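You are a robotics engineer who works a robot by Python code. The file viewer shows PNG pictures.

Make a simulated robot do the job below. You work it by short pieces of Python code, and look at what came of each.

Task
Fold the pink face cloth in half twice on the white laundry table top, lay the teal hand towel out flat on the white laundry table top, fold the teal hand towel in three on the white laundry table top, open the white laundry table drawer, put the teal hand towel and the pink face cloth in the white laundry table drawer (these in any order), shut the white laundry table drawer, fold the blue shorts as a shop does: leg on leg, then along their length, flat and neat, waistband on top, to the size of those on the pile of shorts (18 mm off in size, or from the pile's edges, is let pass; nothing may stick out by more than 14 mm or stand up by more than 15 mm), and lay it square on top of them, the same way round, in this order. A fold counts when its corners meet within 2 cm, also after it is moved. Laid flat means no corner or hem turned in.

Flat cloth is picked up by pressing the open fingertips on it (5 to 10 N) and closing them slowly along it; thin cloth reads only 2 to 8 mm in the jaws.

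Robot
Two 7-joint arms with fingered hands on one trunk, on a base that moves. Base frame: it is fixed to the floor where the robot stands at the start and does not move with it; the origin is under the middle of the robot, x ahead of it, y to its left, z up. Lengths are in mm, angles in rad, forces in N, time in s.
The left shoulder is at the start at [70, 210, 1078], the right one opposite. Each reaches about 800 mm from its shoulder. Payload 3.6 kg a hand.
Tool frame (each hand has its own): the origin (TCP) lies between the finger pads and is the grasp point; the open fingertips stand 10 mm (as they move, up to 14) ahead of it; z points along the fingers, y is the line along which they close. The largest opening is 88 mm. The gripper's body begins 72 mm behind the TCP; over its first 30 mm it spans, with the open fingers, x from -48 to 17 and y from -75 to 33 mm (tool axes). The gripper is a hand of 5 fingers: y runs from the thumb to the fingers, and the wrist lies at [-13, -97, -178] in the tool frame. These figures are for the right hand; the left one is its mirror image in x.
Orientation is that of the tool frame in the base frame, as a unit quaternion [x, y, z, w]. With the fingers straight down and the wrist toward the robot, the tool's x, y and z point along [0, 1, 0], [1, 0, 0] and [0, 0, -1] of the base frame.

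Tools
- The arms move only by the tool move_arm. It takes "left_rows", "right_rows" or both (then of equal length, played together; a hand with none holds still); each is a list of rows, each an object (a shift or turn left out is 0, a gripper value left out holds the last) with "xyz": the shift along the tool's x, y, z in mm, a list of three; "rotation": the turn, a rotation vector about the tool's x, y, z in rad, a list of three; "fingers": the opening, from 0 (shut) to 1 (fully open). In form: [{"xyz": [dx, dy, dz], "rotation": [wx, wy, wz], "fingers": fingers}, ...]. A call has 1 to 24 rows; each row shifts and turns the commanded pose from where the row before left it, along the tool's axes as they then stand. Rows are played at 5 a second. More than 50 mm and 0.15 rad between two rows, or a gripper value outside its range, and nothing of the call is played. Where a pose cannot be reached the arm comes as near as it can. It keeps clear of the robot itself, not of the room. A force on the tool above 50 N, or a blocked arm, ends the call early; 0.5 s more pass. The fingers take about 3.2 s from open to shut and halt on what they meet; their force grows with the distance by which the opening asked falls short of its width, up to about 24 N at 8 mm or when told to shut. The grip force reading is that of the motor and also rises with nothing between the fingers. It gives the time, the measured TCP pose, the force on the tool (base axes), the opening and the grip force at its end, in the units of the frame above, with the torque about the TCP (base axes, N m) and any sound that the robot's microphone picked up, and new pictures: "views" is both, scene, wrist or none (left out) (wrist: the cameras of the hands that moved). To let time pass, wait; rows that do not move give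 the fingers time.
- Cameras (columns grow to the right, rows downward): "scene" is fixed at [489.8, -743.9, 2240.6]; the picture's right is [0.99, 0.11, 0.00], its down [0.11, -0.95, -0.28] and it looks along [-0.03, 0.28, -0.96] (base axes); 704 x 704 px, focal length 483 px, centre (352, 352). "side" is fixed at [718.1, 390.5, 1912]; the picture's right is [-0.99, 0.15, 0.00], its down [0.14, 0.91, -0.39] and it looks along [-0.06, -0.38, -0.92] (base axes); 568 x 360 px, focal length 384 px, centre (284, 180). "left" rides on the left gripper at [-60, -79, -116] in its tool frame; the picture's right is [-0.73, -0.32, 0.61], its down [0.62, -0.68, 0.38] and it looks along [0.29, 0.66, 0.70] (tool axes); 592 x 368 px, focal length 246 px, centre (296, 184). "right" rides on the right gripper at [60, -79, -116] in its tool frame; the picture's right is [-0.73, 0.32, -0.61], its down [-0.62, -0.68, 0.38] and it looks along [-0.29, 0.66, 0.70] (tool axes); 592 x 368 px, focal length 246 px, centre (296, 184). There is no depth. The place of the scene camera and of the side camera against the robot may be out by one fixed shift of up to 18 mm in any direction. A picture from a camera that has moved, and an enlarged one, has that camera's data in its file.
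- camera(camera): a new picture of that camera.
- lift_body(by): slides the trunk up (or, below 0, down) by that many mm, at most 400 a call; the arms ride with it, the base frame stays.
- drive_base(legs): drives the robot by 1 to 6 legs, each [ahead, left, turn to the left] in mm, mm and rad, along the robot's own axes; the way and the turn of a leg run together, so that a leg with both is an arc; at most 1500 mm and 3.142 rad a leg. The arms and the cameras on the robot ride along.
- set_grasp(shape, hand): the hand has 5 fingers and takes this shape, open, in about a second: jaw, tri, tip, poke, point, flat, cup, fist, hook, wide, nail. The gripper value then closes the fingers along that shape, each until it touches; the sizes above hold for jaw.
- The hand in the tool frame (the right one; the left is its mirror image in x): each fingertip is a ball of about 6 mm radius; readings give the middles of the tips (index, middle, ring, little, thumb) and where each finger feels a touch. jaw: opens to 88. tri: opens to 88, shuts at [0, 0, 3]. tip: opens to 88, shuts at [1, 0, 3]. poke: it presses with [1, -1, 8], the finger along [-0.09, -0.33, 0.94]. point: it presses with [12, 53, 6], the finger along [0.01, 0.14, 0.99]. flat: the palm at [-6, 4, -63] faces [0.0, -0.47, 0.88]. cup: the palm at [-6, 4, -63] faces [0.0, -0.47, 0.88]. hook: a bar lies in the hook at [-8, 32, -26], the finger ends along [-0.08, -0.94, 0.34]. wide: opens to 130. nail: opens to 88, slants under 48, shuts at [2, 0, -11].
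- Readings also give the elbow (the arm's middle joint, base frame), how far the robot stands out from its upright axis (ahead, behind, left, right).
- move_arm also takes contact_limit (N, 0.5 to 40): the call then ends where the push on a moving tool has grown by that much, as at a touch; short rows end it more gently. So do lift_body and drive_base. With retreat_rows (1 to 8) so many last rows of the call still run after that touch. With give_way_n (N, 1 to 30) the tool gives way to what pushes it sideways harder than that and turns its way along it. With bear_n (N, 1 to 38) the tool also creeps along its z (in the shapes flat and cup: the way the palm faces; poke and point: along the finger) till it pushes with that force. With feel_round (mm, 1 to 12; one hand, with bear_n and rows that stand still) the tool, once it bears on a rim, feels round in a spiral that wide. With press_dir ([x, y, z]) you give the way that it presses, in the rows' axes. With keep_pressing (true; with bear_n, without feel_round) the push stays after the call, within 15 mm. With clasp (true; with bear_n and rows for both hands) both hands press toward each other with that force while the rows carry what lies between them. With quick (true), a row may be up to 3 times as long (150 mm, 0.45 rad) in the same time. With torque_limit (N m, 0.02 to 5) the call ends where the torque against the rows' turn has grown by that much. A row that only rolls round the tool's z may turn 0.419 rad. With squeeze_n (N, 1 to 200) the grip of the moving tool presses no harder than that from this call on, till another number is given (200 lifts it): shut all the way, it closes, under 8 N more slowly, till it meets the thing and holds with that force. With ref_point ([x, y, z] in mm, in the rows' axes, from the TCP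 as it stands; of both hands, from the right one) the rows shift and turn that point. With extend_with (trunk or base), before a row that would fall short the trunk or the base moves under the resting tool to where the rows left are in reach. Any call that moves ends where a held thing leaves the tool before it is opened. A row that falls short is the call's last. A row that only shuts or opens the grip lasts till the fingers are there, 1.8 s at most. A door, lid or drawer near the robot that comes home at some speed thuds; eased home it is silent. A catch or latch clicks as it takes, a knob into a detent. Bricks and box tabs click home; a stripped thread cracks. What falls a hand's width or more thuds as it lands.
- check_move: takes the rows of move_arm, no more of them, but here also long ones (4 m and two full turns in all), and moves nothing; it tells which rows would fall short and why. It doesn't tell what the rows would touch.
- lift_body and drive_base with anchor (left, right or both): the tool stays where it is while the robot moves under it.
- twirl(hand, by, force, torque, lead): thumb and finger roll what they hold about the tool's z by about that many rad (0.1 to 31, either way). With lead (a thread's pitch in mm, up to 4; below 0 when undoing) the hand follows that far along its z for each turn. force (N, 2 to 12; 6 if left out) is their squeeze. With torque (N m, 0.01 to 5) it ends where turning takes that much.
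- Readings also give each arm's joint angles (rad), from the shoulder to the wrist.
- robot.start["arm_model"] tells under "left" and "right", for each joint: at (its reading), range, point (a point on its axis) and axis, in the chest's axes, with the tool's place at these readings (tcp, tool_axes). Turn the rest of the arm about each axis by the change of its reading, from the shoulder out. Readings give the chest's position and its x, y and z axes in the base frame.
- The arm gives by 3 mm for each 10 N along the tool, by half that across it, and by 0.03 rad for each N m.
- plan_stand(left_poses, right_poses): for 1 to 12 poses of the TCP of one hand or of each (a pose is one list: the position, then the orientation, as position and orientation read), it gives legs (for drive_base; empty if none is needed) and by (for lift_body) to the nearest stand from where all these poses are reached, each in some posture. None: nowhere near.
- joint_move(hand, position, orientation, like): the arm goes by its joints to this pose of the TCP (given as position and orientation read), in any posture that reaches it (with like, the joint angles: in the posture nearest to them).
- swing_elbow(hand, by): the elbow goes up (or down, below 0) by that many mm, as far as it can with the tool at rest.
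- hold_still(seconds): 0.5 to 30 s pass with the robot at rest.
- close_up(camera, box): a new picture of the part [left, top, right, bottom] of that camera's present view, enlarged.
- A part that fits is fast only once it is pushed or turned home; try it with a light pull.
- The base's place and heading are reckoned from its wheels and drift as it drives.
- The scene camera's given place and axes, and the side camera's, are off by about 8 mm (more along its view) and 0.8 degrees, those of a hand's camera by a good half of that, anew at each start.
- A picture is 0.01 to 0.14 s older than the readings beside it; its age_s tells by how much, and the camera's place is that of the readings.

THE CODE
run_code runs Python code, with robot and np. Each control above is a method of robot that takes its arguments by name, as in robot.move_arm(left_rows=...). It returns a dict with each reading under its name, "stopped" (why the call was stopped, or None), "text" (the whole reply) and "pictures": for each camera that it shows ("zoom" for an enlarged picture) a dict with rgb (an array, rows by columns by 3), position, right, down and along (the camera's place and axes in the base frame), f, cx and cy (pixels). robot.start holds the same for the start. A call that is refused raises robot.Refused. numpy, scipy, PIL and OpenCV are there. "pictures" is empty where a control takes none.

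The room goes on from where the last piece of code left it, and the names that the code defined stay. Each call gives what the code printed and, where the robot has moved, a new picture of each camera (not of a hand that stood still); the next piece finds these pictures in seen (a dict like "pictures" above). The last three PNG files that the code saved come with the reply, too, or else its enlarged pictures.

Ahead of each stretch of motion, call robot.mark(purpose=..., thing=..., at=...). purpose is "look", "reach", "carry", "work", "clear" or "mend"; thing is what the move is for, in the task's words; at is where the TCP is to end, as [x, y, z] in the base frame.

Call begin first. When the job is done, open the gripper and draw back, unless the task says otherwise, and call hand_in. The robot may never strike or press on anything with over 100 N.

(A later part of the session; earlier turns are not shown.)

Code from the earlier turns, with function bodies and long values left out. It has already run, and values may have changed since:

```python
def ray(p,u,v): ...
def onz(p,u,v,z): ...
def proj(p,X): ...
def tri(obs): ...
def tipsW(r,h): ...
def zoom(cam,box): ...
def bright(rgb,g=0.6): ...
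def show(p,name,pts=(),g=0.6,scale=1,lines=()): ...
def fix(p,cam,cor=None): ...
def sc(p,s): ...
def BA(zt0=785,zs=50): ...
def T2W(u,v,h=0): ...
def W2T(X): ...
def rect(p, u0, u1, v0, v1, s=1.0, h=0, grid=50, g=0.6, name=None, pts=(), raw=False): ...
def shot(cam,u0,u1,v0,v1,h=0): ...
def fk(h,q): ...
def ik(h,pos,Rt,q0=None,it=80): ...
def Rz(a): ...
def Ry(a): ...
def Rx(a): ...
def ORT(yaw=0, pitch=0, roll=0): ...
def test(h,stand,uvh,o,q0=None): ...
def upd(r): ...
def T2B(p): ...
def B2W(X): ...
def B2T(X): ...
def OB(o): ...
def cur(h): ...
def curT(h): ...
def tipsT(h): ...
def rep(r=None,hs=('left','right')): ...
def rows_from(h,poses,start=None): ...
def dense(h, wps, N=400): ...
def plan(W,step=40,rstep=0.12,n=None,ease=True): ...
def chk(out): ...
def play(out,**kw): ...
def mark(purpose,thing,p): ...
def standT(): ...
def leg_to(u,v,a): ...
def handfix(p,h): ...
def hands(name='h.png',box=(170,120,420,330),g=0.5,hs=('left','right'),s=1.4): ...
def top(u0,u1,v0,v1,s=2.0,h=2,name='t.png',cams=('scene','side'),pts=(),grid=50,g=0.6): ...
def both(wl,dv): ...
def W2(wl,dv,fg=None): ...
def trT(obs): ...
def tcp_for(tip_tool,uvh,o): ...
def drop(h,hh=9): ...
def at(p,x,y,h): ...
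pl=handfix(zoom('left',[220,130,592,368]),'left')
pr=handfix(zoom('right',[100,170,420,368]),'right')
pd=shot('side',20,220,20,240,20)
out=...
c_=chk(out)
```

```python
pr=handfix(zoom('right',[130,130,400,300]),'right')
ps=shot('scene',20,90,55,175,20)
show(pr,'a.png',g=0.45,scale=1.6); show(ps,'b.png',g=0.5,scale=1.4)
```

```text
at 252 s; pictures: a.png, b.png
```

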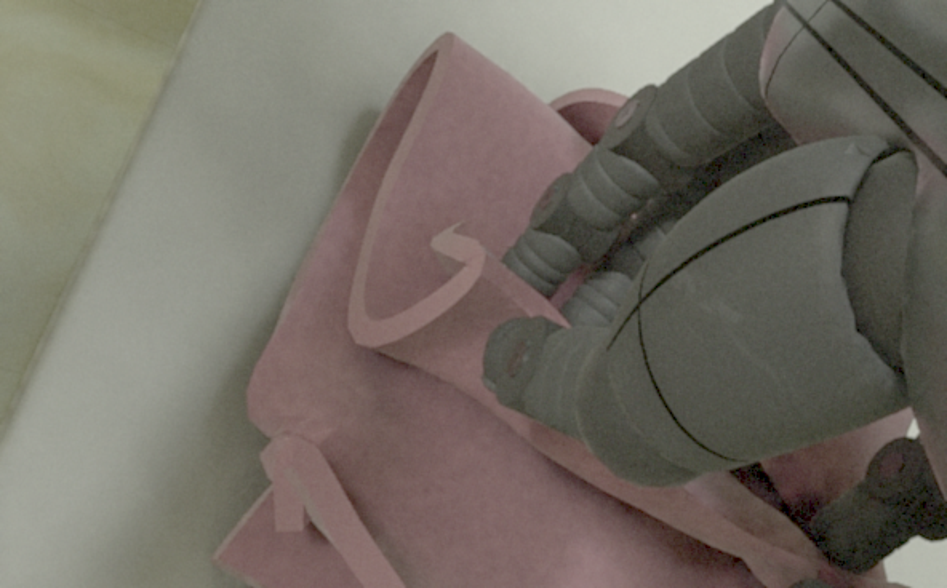

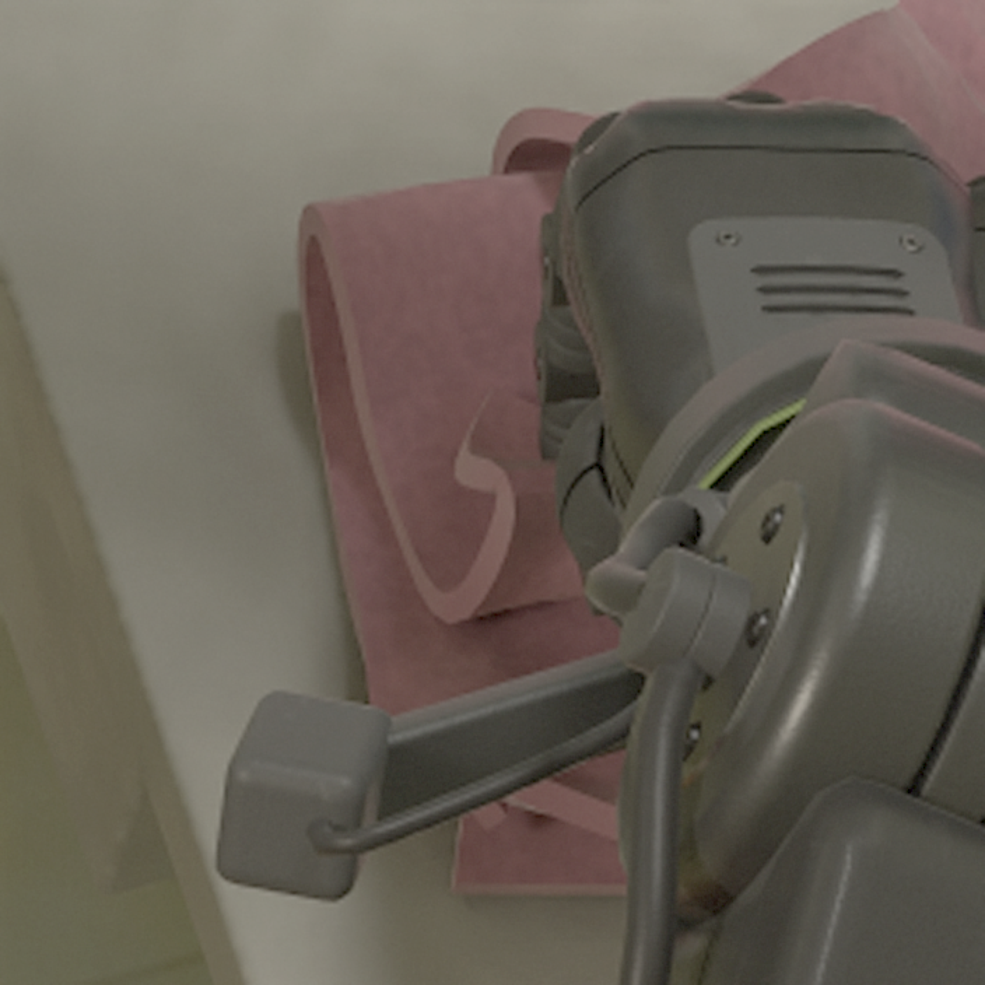

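```python
def t2(a_,b_,ka=1.6,kb=1.4,p1=None,p2=None): return trT([((p1 or pr),a_[0]/ka,a_[1]/ka),((p2 or ps),b_[0]/kb,b_[1]/kb)])
for nm,a_,b_ in [('fold',(445,42),(312,215)),('bend',(362,335),(455,612)),('apex',(476,258),(505,490)),('kink',(440,243),(465,468)),('TL',(458,226),(490,398)),('C',(288,528),(495,822)),('BR',(218,558),(455,888))]:
    print(nm,t2(a_,b_))
print(tipsT('right'),tipsT('left'))
```

```text
fold (array([ 42.9, 162.3,  20.8]), [0.8, 0.8])
bend (array([ 44.9, 102.5,  12.2]), [0.0, 0.0])
apex (array([ 51.1, 110.7,  36.5]), [0.3, 0.3])
kink (array([ 51.1, 119.7,  21.2]), [0.3, 0.3])
TL (array([ 61.9, 134.1,   4.6]), [0.0, 0.0])
C (array([39.5, 70.3, 15.8]), [0.1, 0.1])
BR (array([34.7, 66.4,  1.5]), [0.5, 0.5])
[[ 66.997 116.223  26.38 ]
 [ 81.286 110.98   27.58 ]
 [ 91.963 103.188  28.487]
 [103.792 100.819  40.384]
 [ 67.427  99.979  28.91 ]] [[136.264  71.447  31.154]
 [150.008  66.667  32.341]
 [164.935  67.465  34.436]
 [177.485  63.486  44.215]
 [143.867  84.179  33.503]]
at 252 s; pictures: none, as the robot has not moved
```

```python
mark('work','pink face cloth',(66,95,31))
out=plan({'right':[((66,95,31),(73,-4),0.26)]},n=5,ease=False)
out['right_rows']+=[{}]
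r=play(out)
rep(hs=('right',)); print(tipsT('right'))
pr=handfix(zoom('right',[130,130,400,300]),'right')
ps=shot('scene',20,90,45,175,20)
show(pr,'a.png',g=0.45,scale=1.6); show(ps,'b.png',g=0.5,scale=1.2)
```

```text
right T [66.4 95.5 30.6] o [72.9 -3.6  0.1] F [-0.1, 0.0, -0.9] w 21.6 g 0.1 q [ 1.38  0.72 -1.58  1.71 -1.53  0.91  2.78]
t 253.4 chest z 1078.4
[[ 67.367 112.473  26.874]
 [ 79.942 108.804  25.245]
 [ 94.284 106.428  29.316]
 [105.971 104.589  38.717]
 [ 60.89   77.895  28.741]]
at 253 s; pictures: scene, right, side, a.png, b.png
```

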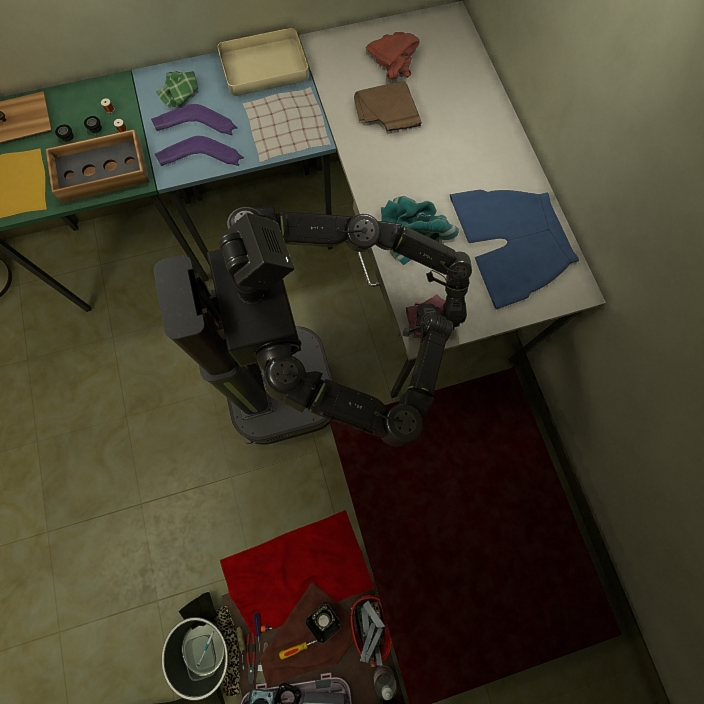

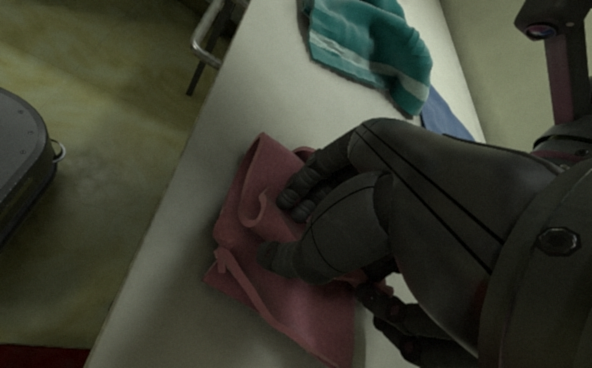

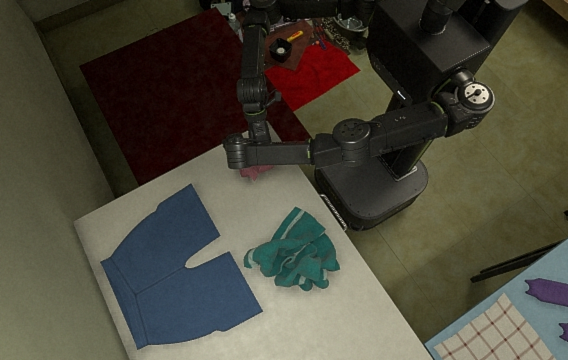

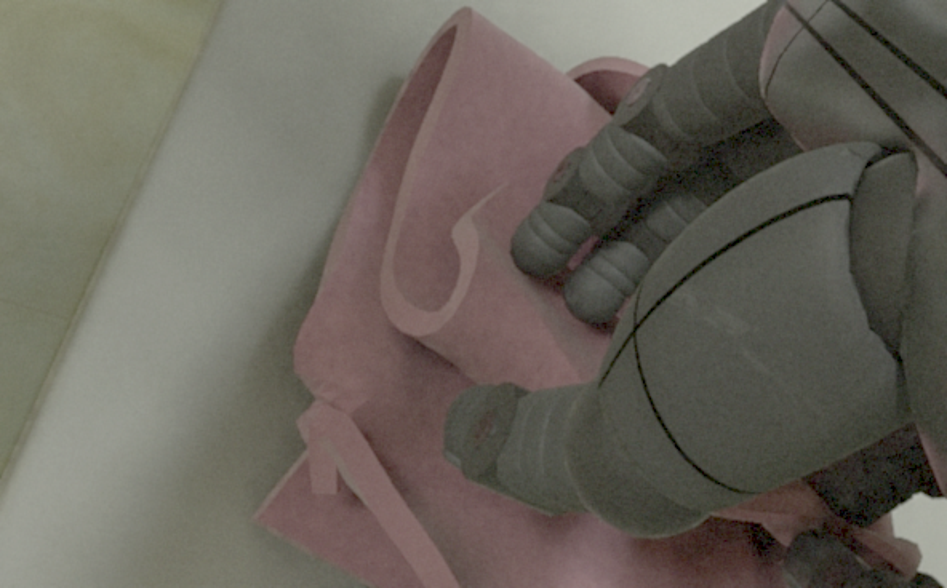

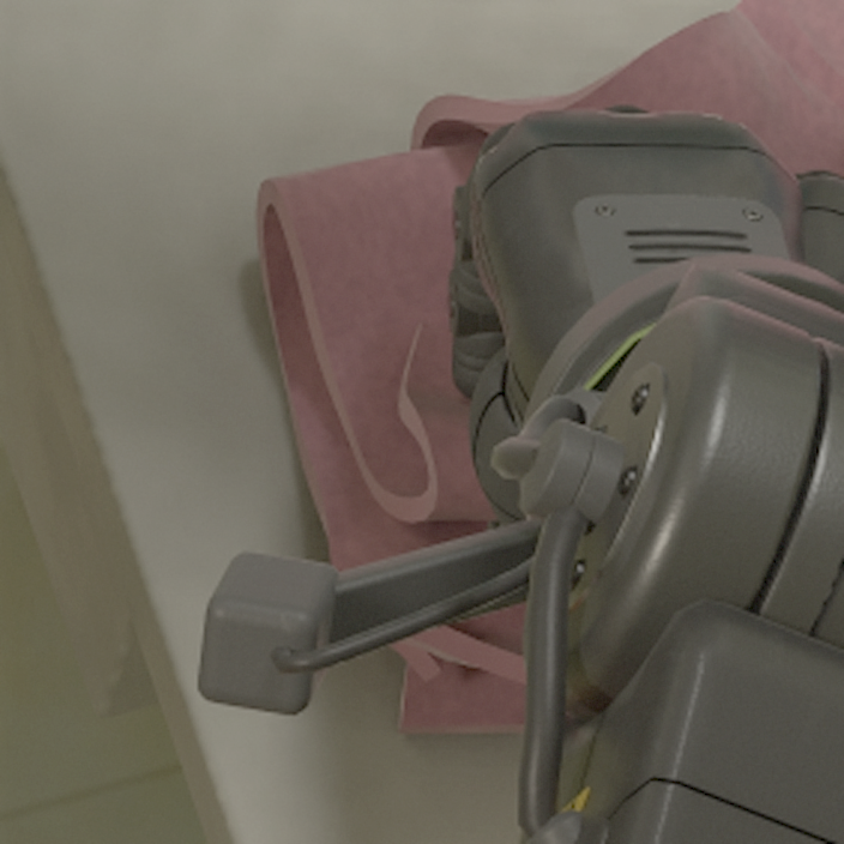

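```python
for nm,a_,b_ in [('fold',(465,18),(272,190)),('bend',(415,325),(410,510)),('kink',(462,232),(405,405)),('TL',(505,185),(420,322)),('C',(325,492),(432,675)),('BR',(256,517),(403,728))]:
    print(nm,t2(a_,b_,1.6,1.2),[at(pr,a_[0]/1.6,a_[1]/1.6,hh)[:2] for hh in (12,20,28)])
hands('h.png',box=(220,130,592,368),hs=('left',),s=1.6)
```

```text
fold (array([ 42.8, 159.4,  19.5]), [0.7, 0.7]) [array([ 46.3, 165.8]), array([ 43.3, 158.9]), array([ 40.4, 152.1])]
bend (array([44.8, 92.4, 27.6]), [0.8, 0.8]) [array([51.3, 97.4]), array([48.1, 94.5]), array([44.8, 91.6])]
kink (array([ 51.7, 113.5,  21.6]), [0.5, 0.5]) [array([ 56.3, 118.1]), array([ 52.8, 114. ]), array([ 49.3, 109.9])]
TL (array([ 60.5, 128.9,  17.1]), [0.5, 0.5]) [array([ 63.4, 131.7]), array([ 59.5, 126.8]), array([ 55.5, 121.9])]
C (array([40.8, 66. , 18.3]), [0.2, 0.2]) [array([43.2, 67. ]), array([40.4, 65.9]), array([37.6, 64.8])]
BR (array([36.8, 62.5,  1.7]), [0.1, 0.1]) [array([33.9, 61.5]), array([31.7, 60.7]), array([29.4, 59.9])]
at 253 s; pictures: h.png
```

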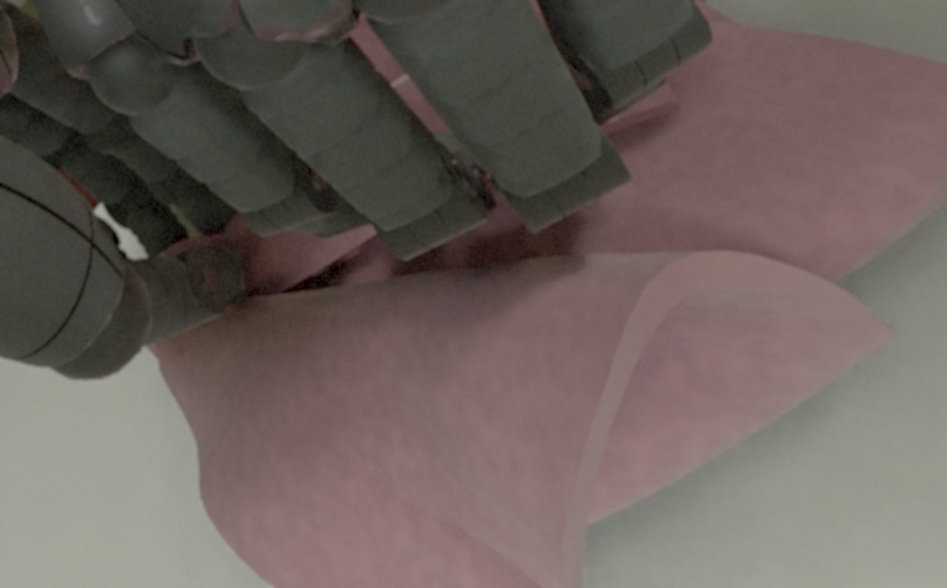

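```python
mark('work','pink face cloth',(69,104,25))
out=plan({'left':[((143,76,29),(-104,0),0),((142,74,23),(-104,0),0)],'right':[((68,103,35),(73,-4),0.26),((69,105,29),(73,-4),0.26)]},step=6)
c_=chk(out)
r=play(out)
r=upd(robot.move_arm(left_rows=[{}]*7,bear_n=6))
rep(); print(tipsT('left'))
out=plan({'right':[((69,104.5,25),(73,-4),0.26),((64,92,25),(73,-6),0.26),((55,72,25.5),(73,-9),0.26)]},step=6)
c_=chk(out)
r=play(out)
rep(hs=('right',)); print(tipsT('right'))
pr=handfix(zoom('right',[130,100,400,280]),'right')
ps=shot('scene',20,90,45,175,20)
show(pr,'a.png',g=0.45,scale=1.6); show(ps,'b.png',g=0.5,scale=1.2)
```

```text
4 rows: every row is in reach
left fingertips at the last pose, as now bent (base frame): [[767.0, -197.0, 800.0], [781.0, -196.0, 801.0], [794.0, -189.0, 803.0], [807.0, -188.0, 813.0], [768.0, -182.0, 802.0]]
right fingertips at the last pose, as now bent (base frame): [[685.0, -172.0, 805.0], [699.0, -171.0, 804.0], [713.0, -168.0, 808.0], [725.0, -164.0, 818.0], [693.0, -206.0, 808.0]]
left T [141.3  74.6  20.4] o [-104.     0.4   -0.1] F [1.4, 0.3, 4.5] w 7.8 g 8.0 q [ 1.43 -0.17 -1.77  0.41 -0.81  1.2   1.74]
right T [ 68.5 104.9  29.3] o [72.7 -4.1 -0.3] F [-0.1, 0.1, 0.2] w 21.6 g 0.1 q [ 1.39  0.69 -1.58  1.7  -1.55  0.91  2.8 ]
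t 257.0 chest z 1078.9
[[134.032  68.769  17.373]
 [147.788  63.997  18.445]
 [162.737  64.809  20.373]
 [175.391  60.897  30.045]
 [141.659  81.517  19.55 ]]
9 rows: every row is in reach
right fingertips at the last pose, as now bent (base frame): [[685.0, -208.0, 800.0], [699.0, -207.0, 799.0], [713.0, -204.0, 803.0], [726.0, -199.0, 812.0], [694.0, -242.0, 806.0]]
right T [55.1 72.5 26. ] o [73.3 -8.9  0.2] F [0.0, 1.3, 1.4] w 22.2 g 0.1 q [ 1.43  0.75 -1.63  1.74 -1.53  0.97  2.79]
t 259.5 chest z 1078.5
[[55.806 89.054 20.754]
 [68.453 85.284 20.188]
 [82.84  83.433 22.894]
 [94.821 82.518 32.058]
 [49.716 54.736 25.882]]
at 260 s; pictures: scene, right, left, side, a.png, b.png
```

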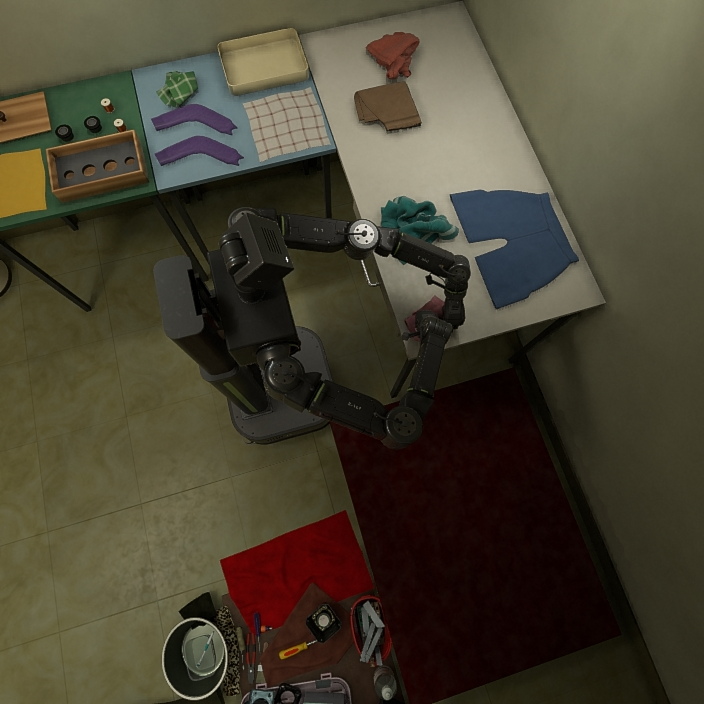

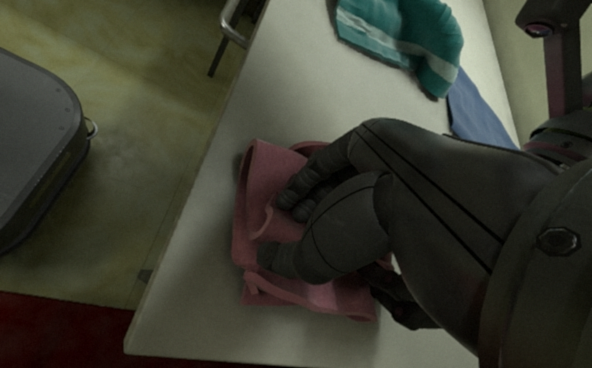

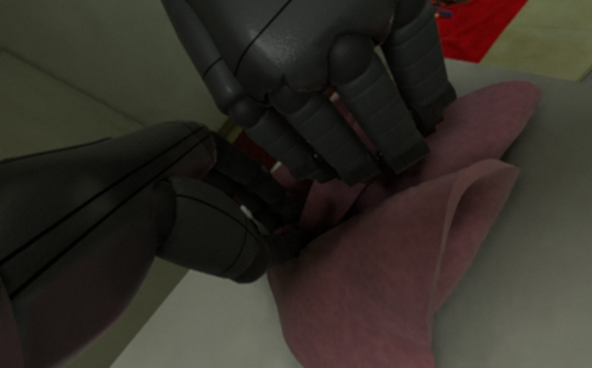

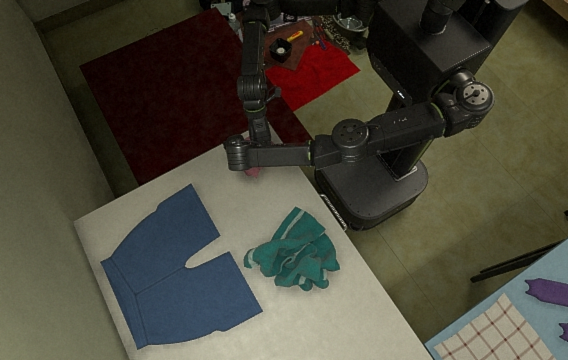

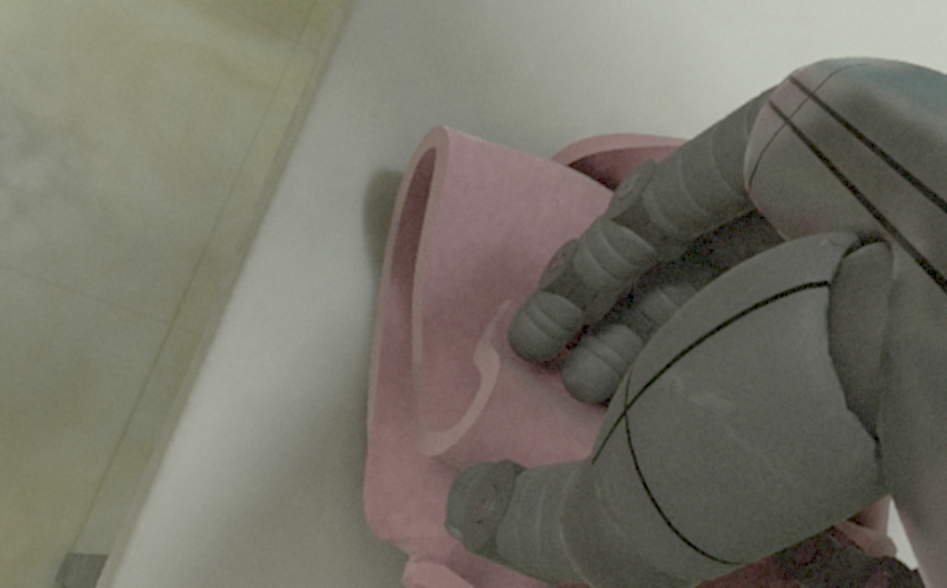

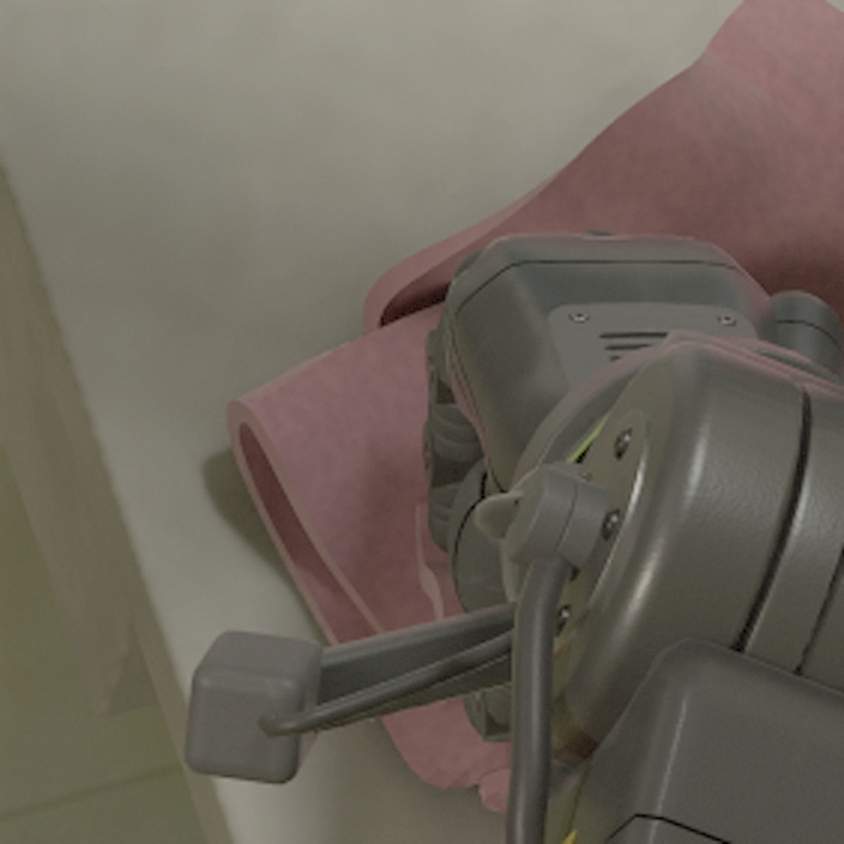

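```python
hands('h.png',box=(100,60,500,360),s=1.3)
top(0,230,-30,230,3.2,10,'t.png')
```

```text
at 260 s; pictures: h.png, t.png
```

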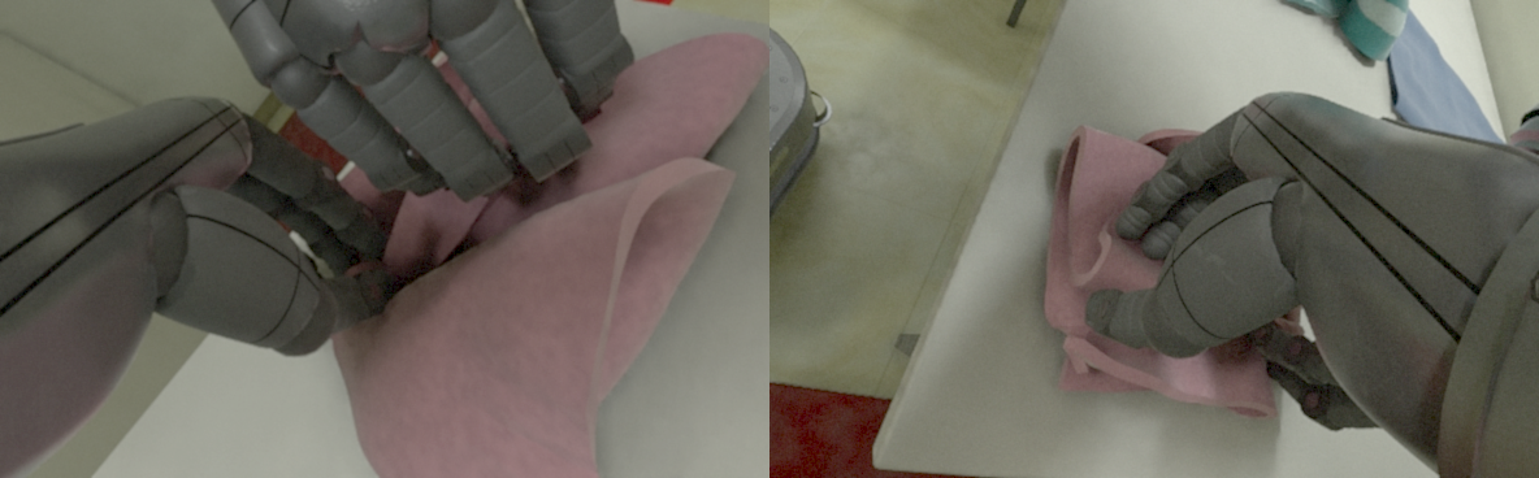

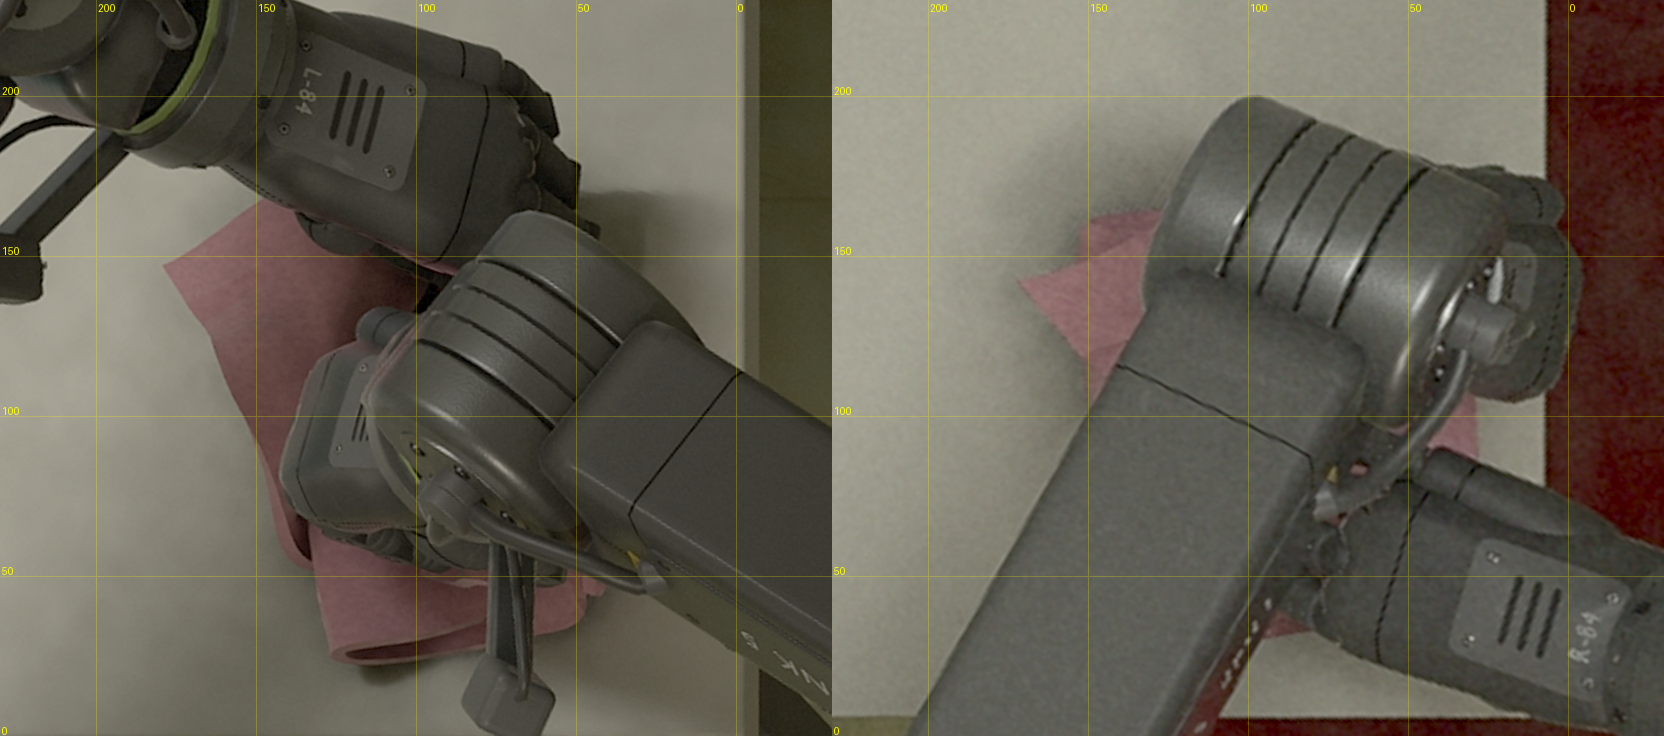

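```python
mark('mend','pink face cloth',(56,58,33))
out=plan({'right':[((55.5,74,33),(75,-18),0.26),((56,60,33),(75,-18),0.26)]},step=5,rstep=.07)
c_=chk(out)
r=play(out)
rep(hs=('right',)); print(tipsT('right'))
pr=handfix(zoom('right',[150,120,400,320]),'right')
ps=shot('scene',15,90,20,150,20)
show(pr,'a.png',g=0.45,scale=1.6); show(ps,'b.png',g=0.5,scale=1.0)
```

```text
8 rows: every row is in reach
right fingertips at the last pose, as now bent (base frame): [[691.0, -221.0, 805.0], [705.0, -219.0, 805.0], [718.0, -215.0, 807.0], [730.0, -208.0, 816.0], [700.0, -253.0, 815.0]]
right T [56.2 59.5 33.1] o [ 75.1 -18.   -0. ] F [0.0, -0.3, 0.2] w 21.3 g 0.0 q [ 1.49  0.69 -1.66  1.7  -1.54  1.12  2.8 ]
t 261.8 chest z 1078.5
[[56.082 75.047 25.369]
 [68.37  72.225 23.766]
 [82.256 69.98  28.052]
 [95.681 71.46  35.937]
 [51.383 41.76  35.902]]
at 262 s; pictures: scene, right, side, a.png, b.png
```

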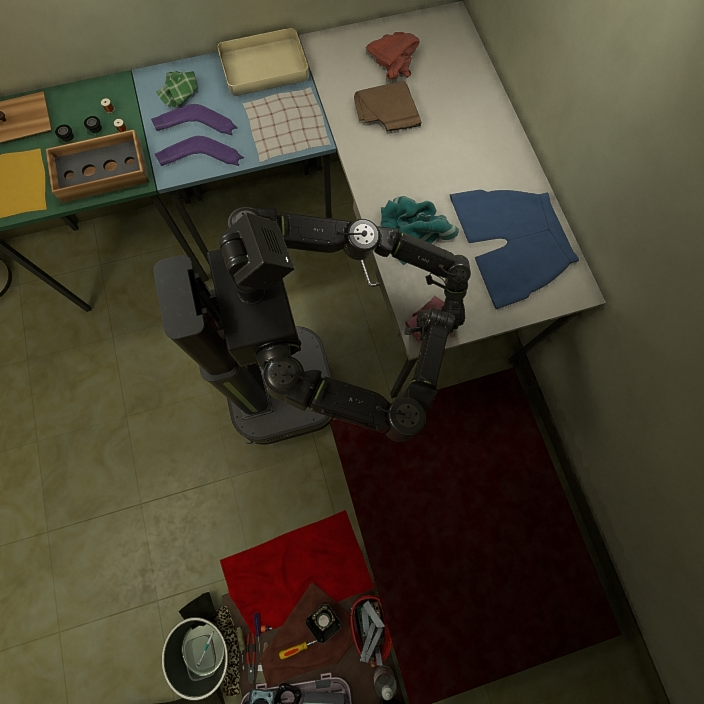

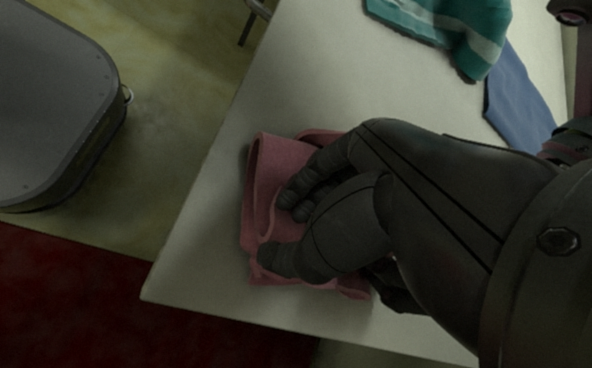

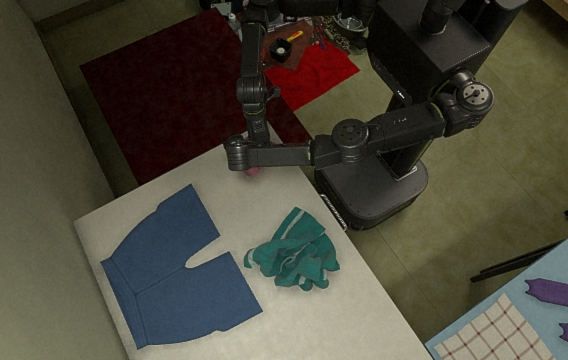

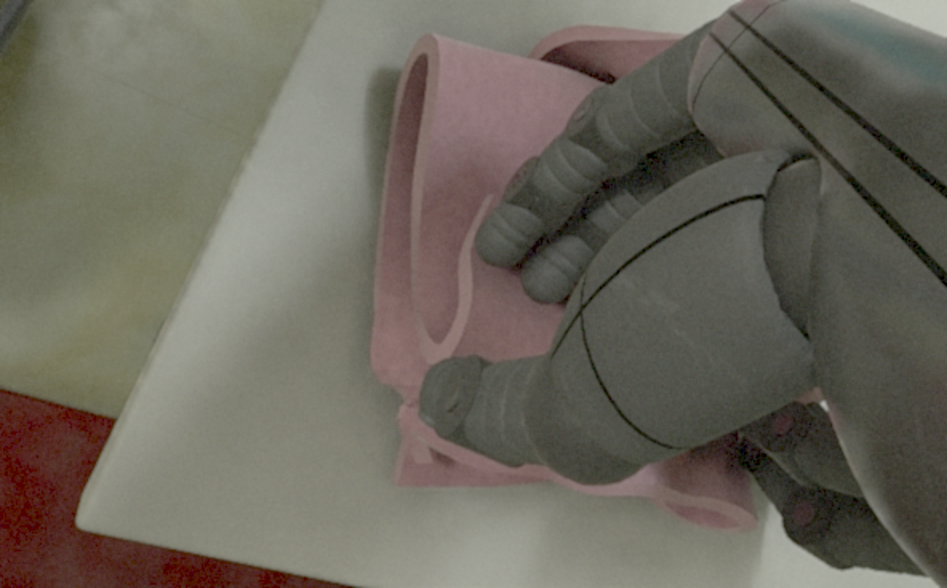

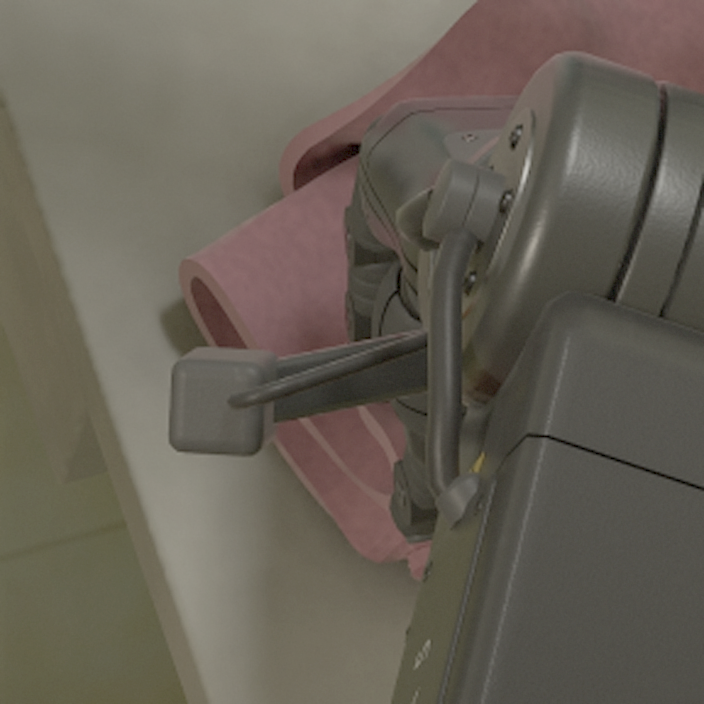

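```python
for nm,a_,hh in [('fold',(428,42),20),('bend',(437,352),20),('TL',(492,197),19),('C',(422,462),14),('apex',(408,405),24),('BR',(397,484),4),('FR',(752,525),10),('tablecorner',(78,522),2)]:
    print(nm,at(pr,a_[0]/1.6,a_[1]/1.6,hh))
print(t2((428,42),(190,268),1.6,1.0))
```

```text
fold [ 25.1 112.   20. ]
bend [50.8 50.1 20. ]
TL [51.7 86.1 19. ]
C [57.9 28.5 14. ]
apex [47.1 38.5 24. ]
BR [58.1 22.1  4. ]
FR [157.3  35.8  10. ]
tablecorner [2.4 1.9 2. ]
(array([ 25.7, 114.3,  15.2]), [0.4, 0.4])
at 262 s; pictures: none, as the robot has not moved
```

```python
mark('clear','pink face cloth',(160,170,90))
out=plan({'left':[((142,72,30),(-96,22),0)],'right':[((57,62,46),(78,-10),0.26)]},step=6,rstep=.08)
c_=chk(out)
r=play(out)
out=plan({'left':[((142,72,34),(-96,22),0.3)]},n=5,ease=False); r=play(out)
hands('h.png',box=(170,100,440,320),s=1.2)
out=plan({'left':[((143,76,62),(-95,18),0.3),((160,175,100),(-90,10),0.3)]},step=22); r=play(out)
rep()
top(0,230,-30,230,3.2,10,'t.png')
```

```text
7 rows: every row is in reach
left fingertips at the last pose, as now bent (base frame): [[770.0, -200.0, 809.0], [783.0, -197.0, 810.0], [795.0, -188.0, 810.0], [807.0, -181.0, 820.0], [769.0, -185.0, 805.0]]
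right fingertips at the last pose, as now bent (base frame): [[689.0, -218.0, 820.0], [703.0, -215.0, 819.0], [717.0, -212.0, 823.0], [729.0, -205.0, 832.0], [701.0, -250.0, 826.0]]
left T [158.6 175.3  99.7] o [-90.1  10.4   0.3] F [0.2, 0.3, 0.8] w 25.5 g 0.0 q [ 1.57  0.36 -1.71  1.06 -0.77  0.97  2.  ]
right T [57.4 62.6 45.1] o [ 77.7 -10.   -0.2] F [-0.5, -0.3, -0.6] w 22.2 g 0.0 q [ 1.46  0.76 -1.6   1.73 -1.47  1.04  2.68]
t 268.5 chest z 1078.5
at 268 s; pictures: scene, right, left, side, h.png, t.png
```

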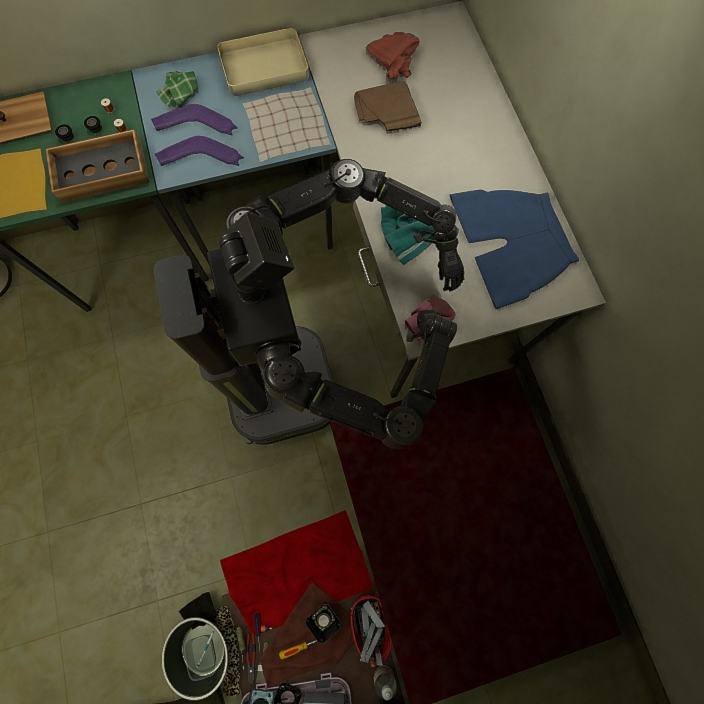

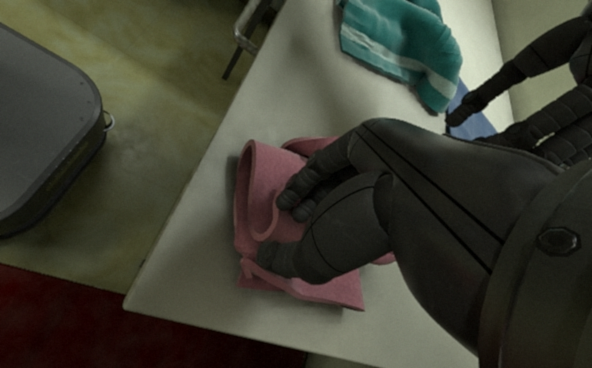

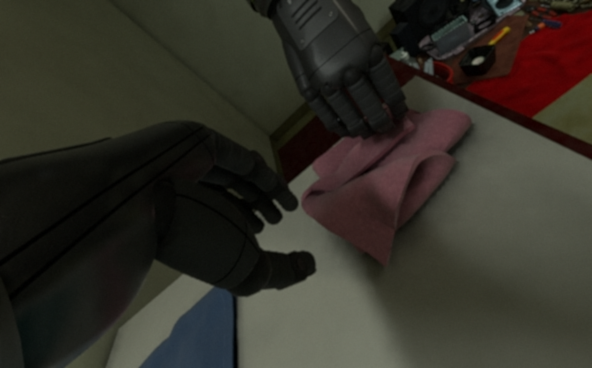

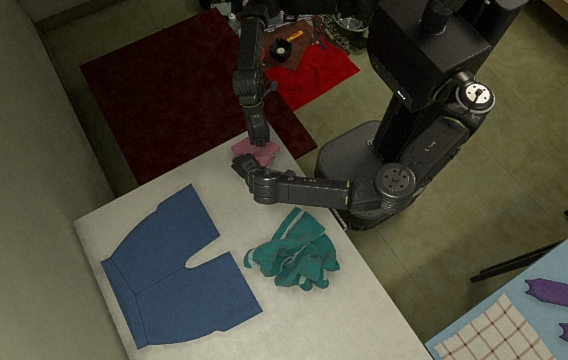

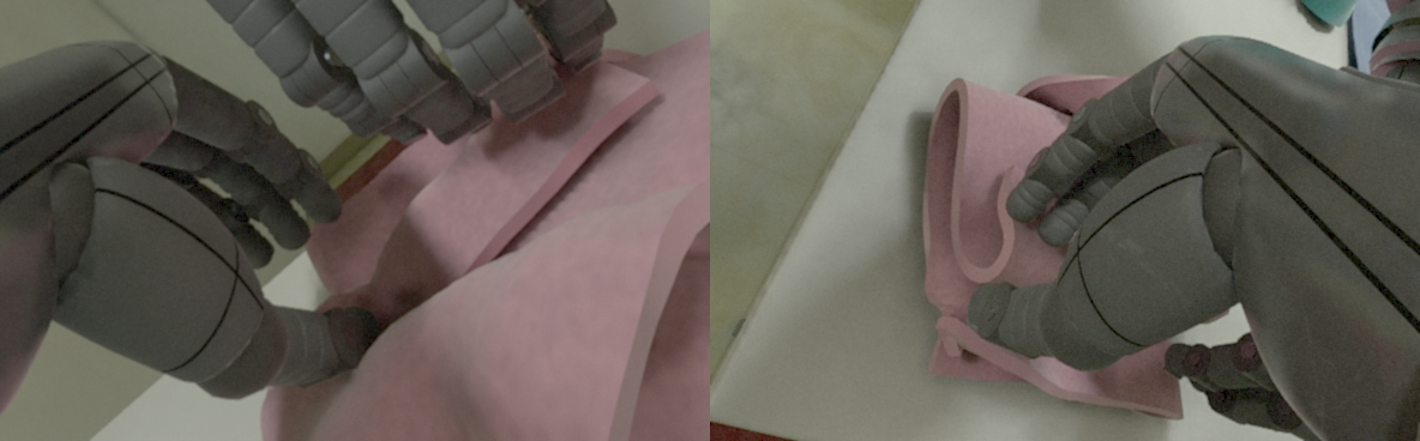

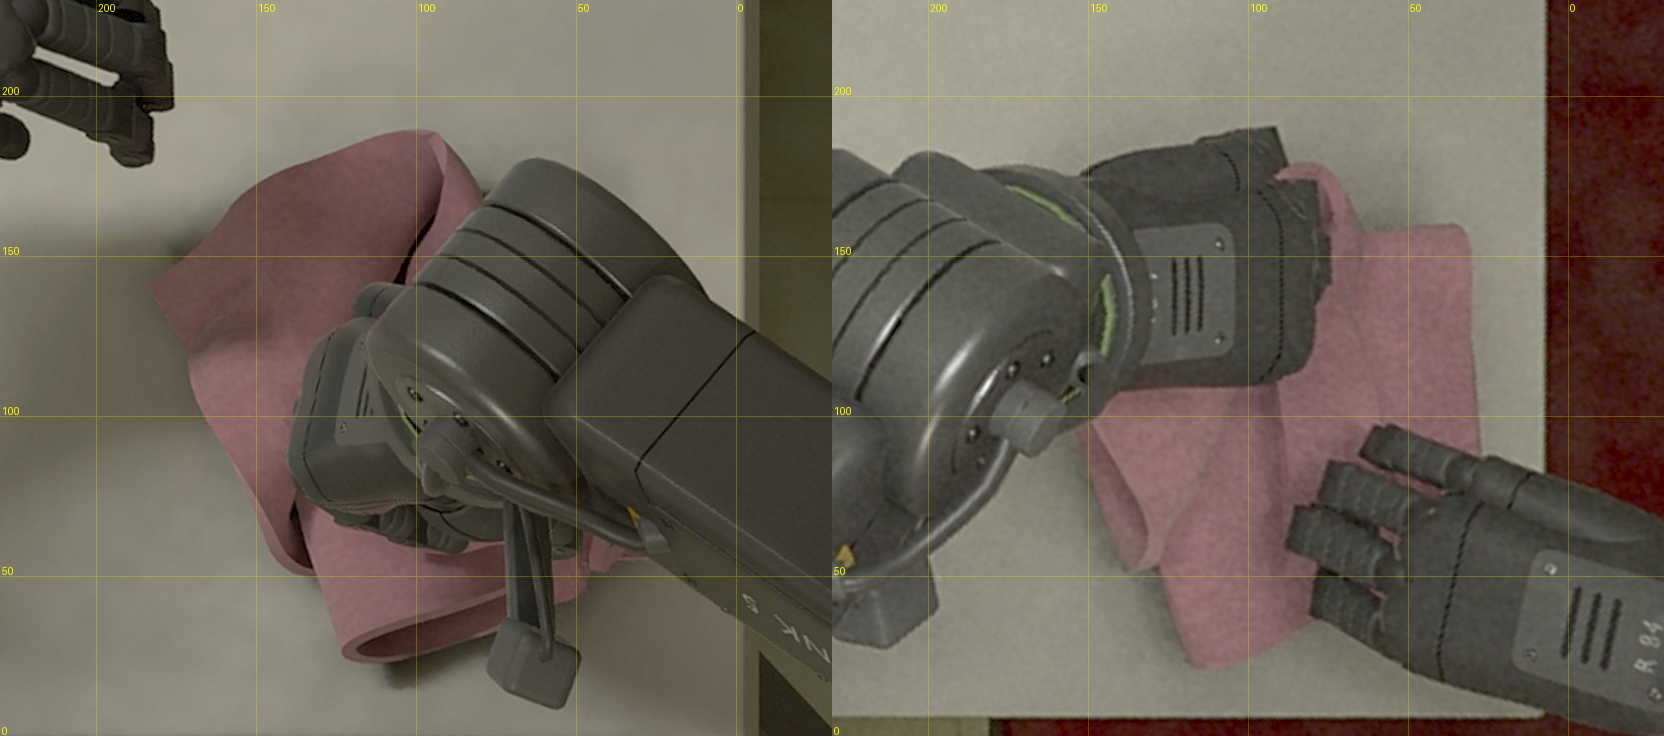

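```python
pl=handfix(zoom('left',[270,90,500,280]),'left')
ps=shot('scene',20,200,30,200,20)
pd=shot('side',20,200,20,200,20)
show(pl,'a.png',g=0.45,scale=2); show(ps,'b.png',g=0.5,scale=1.4); show(pd,'c.png',g=0.5,scale=1.8)
```

```text
at 268 s; pictures: a.png, b.png, c.png
```

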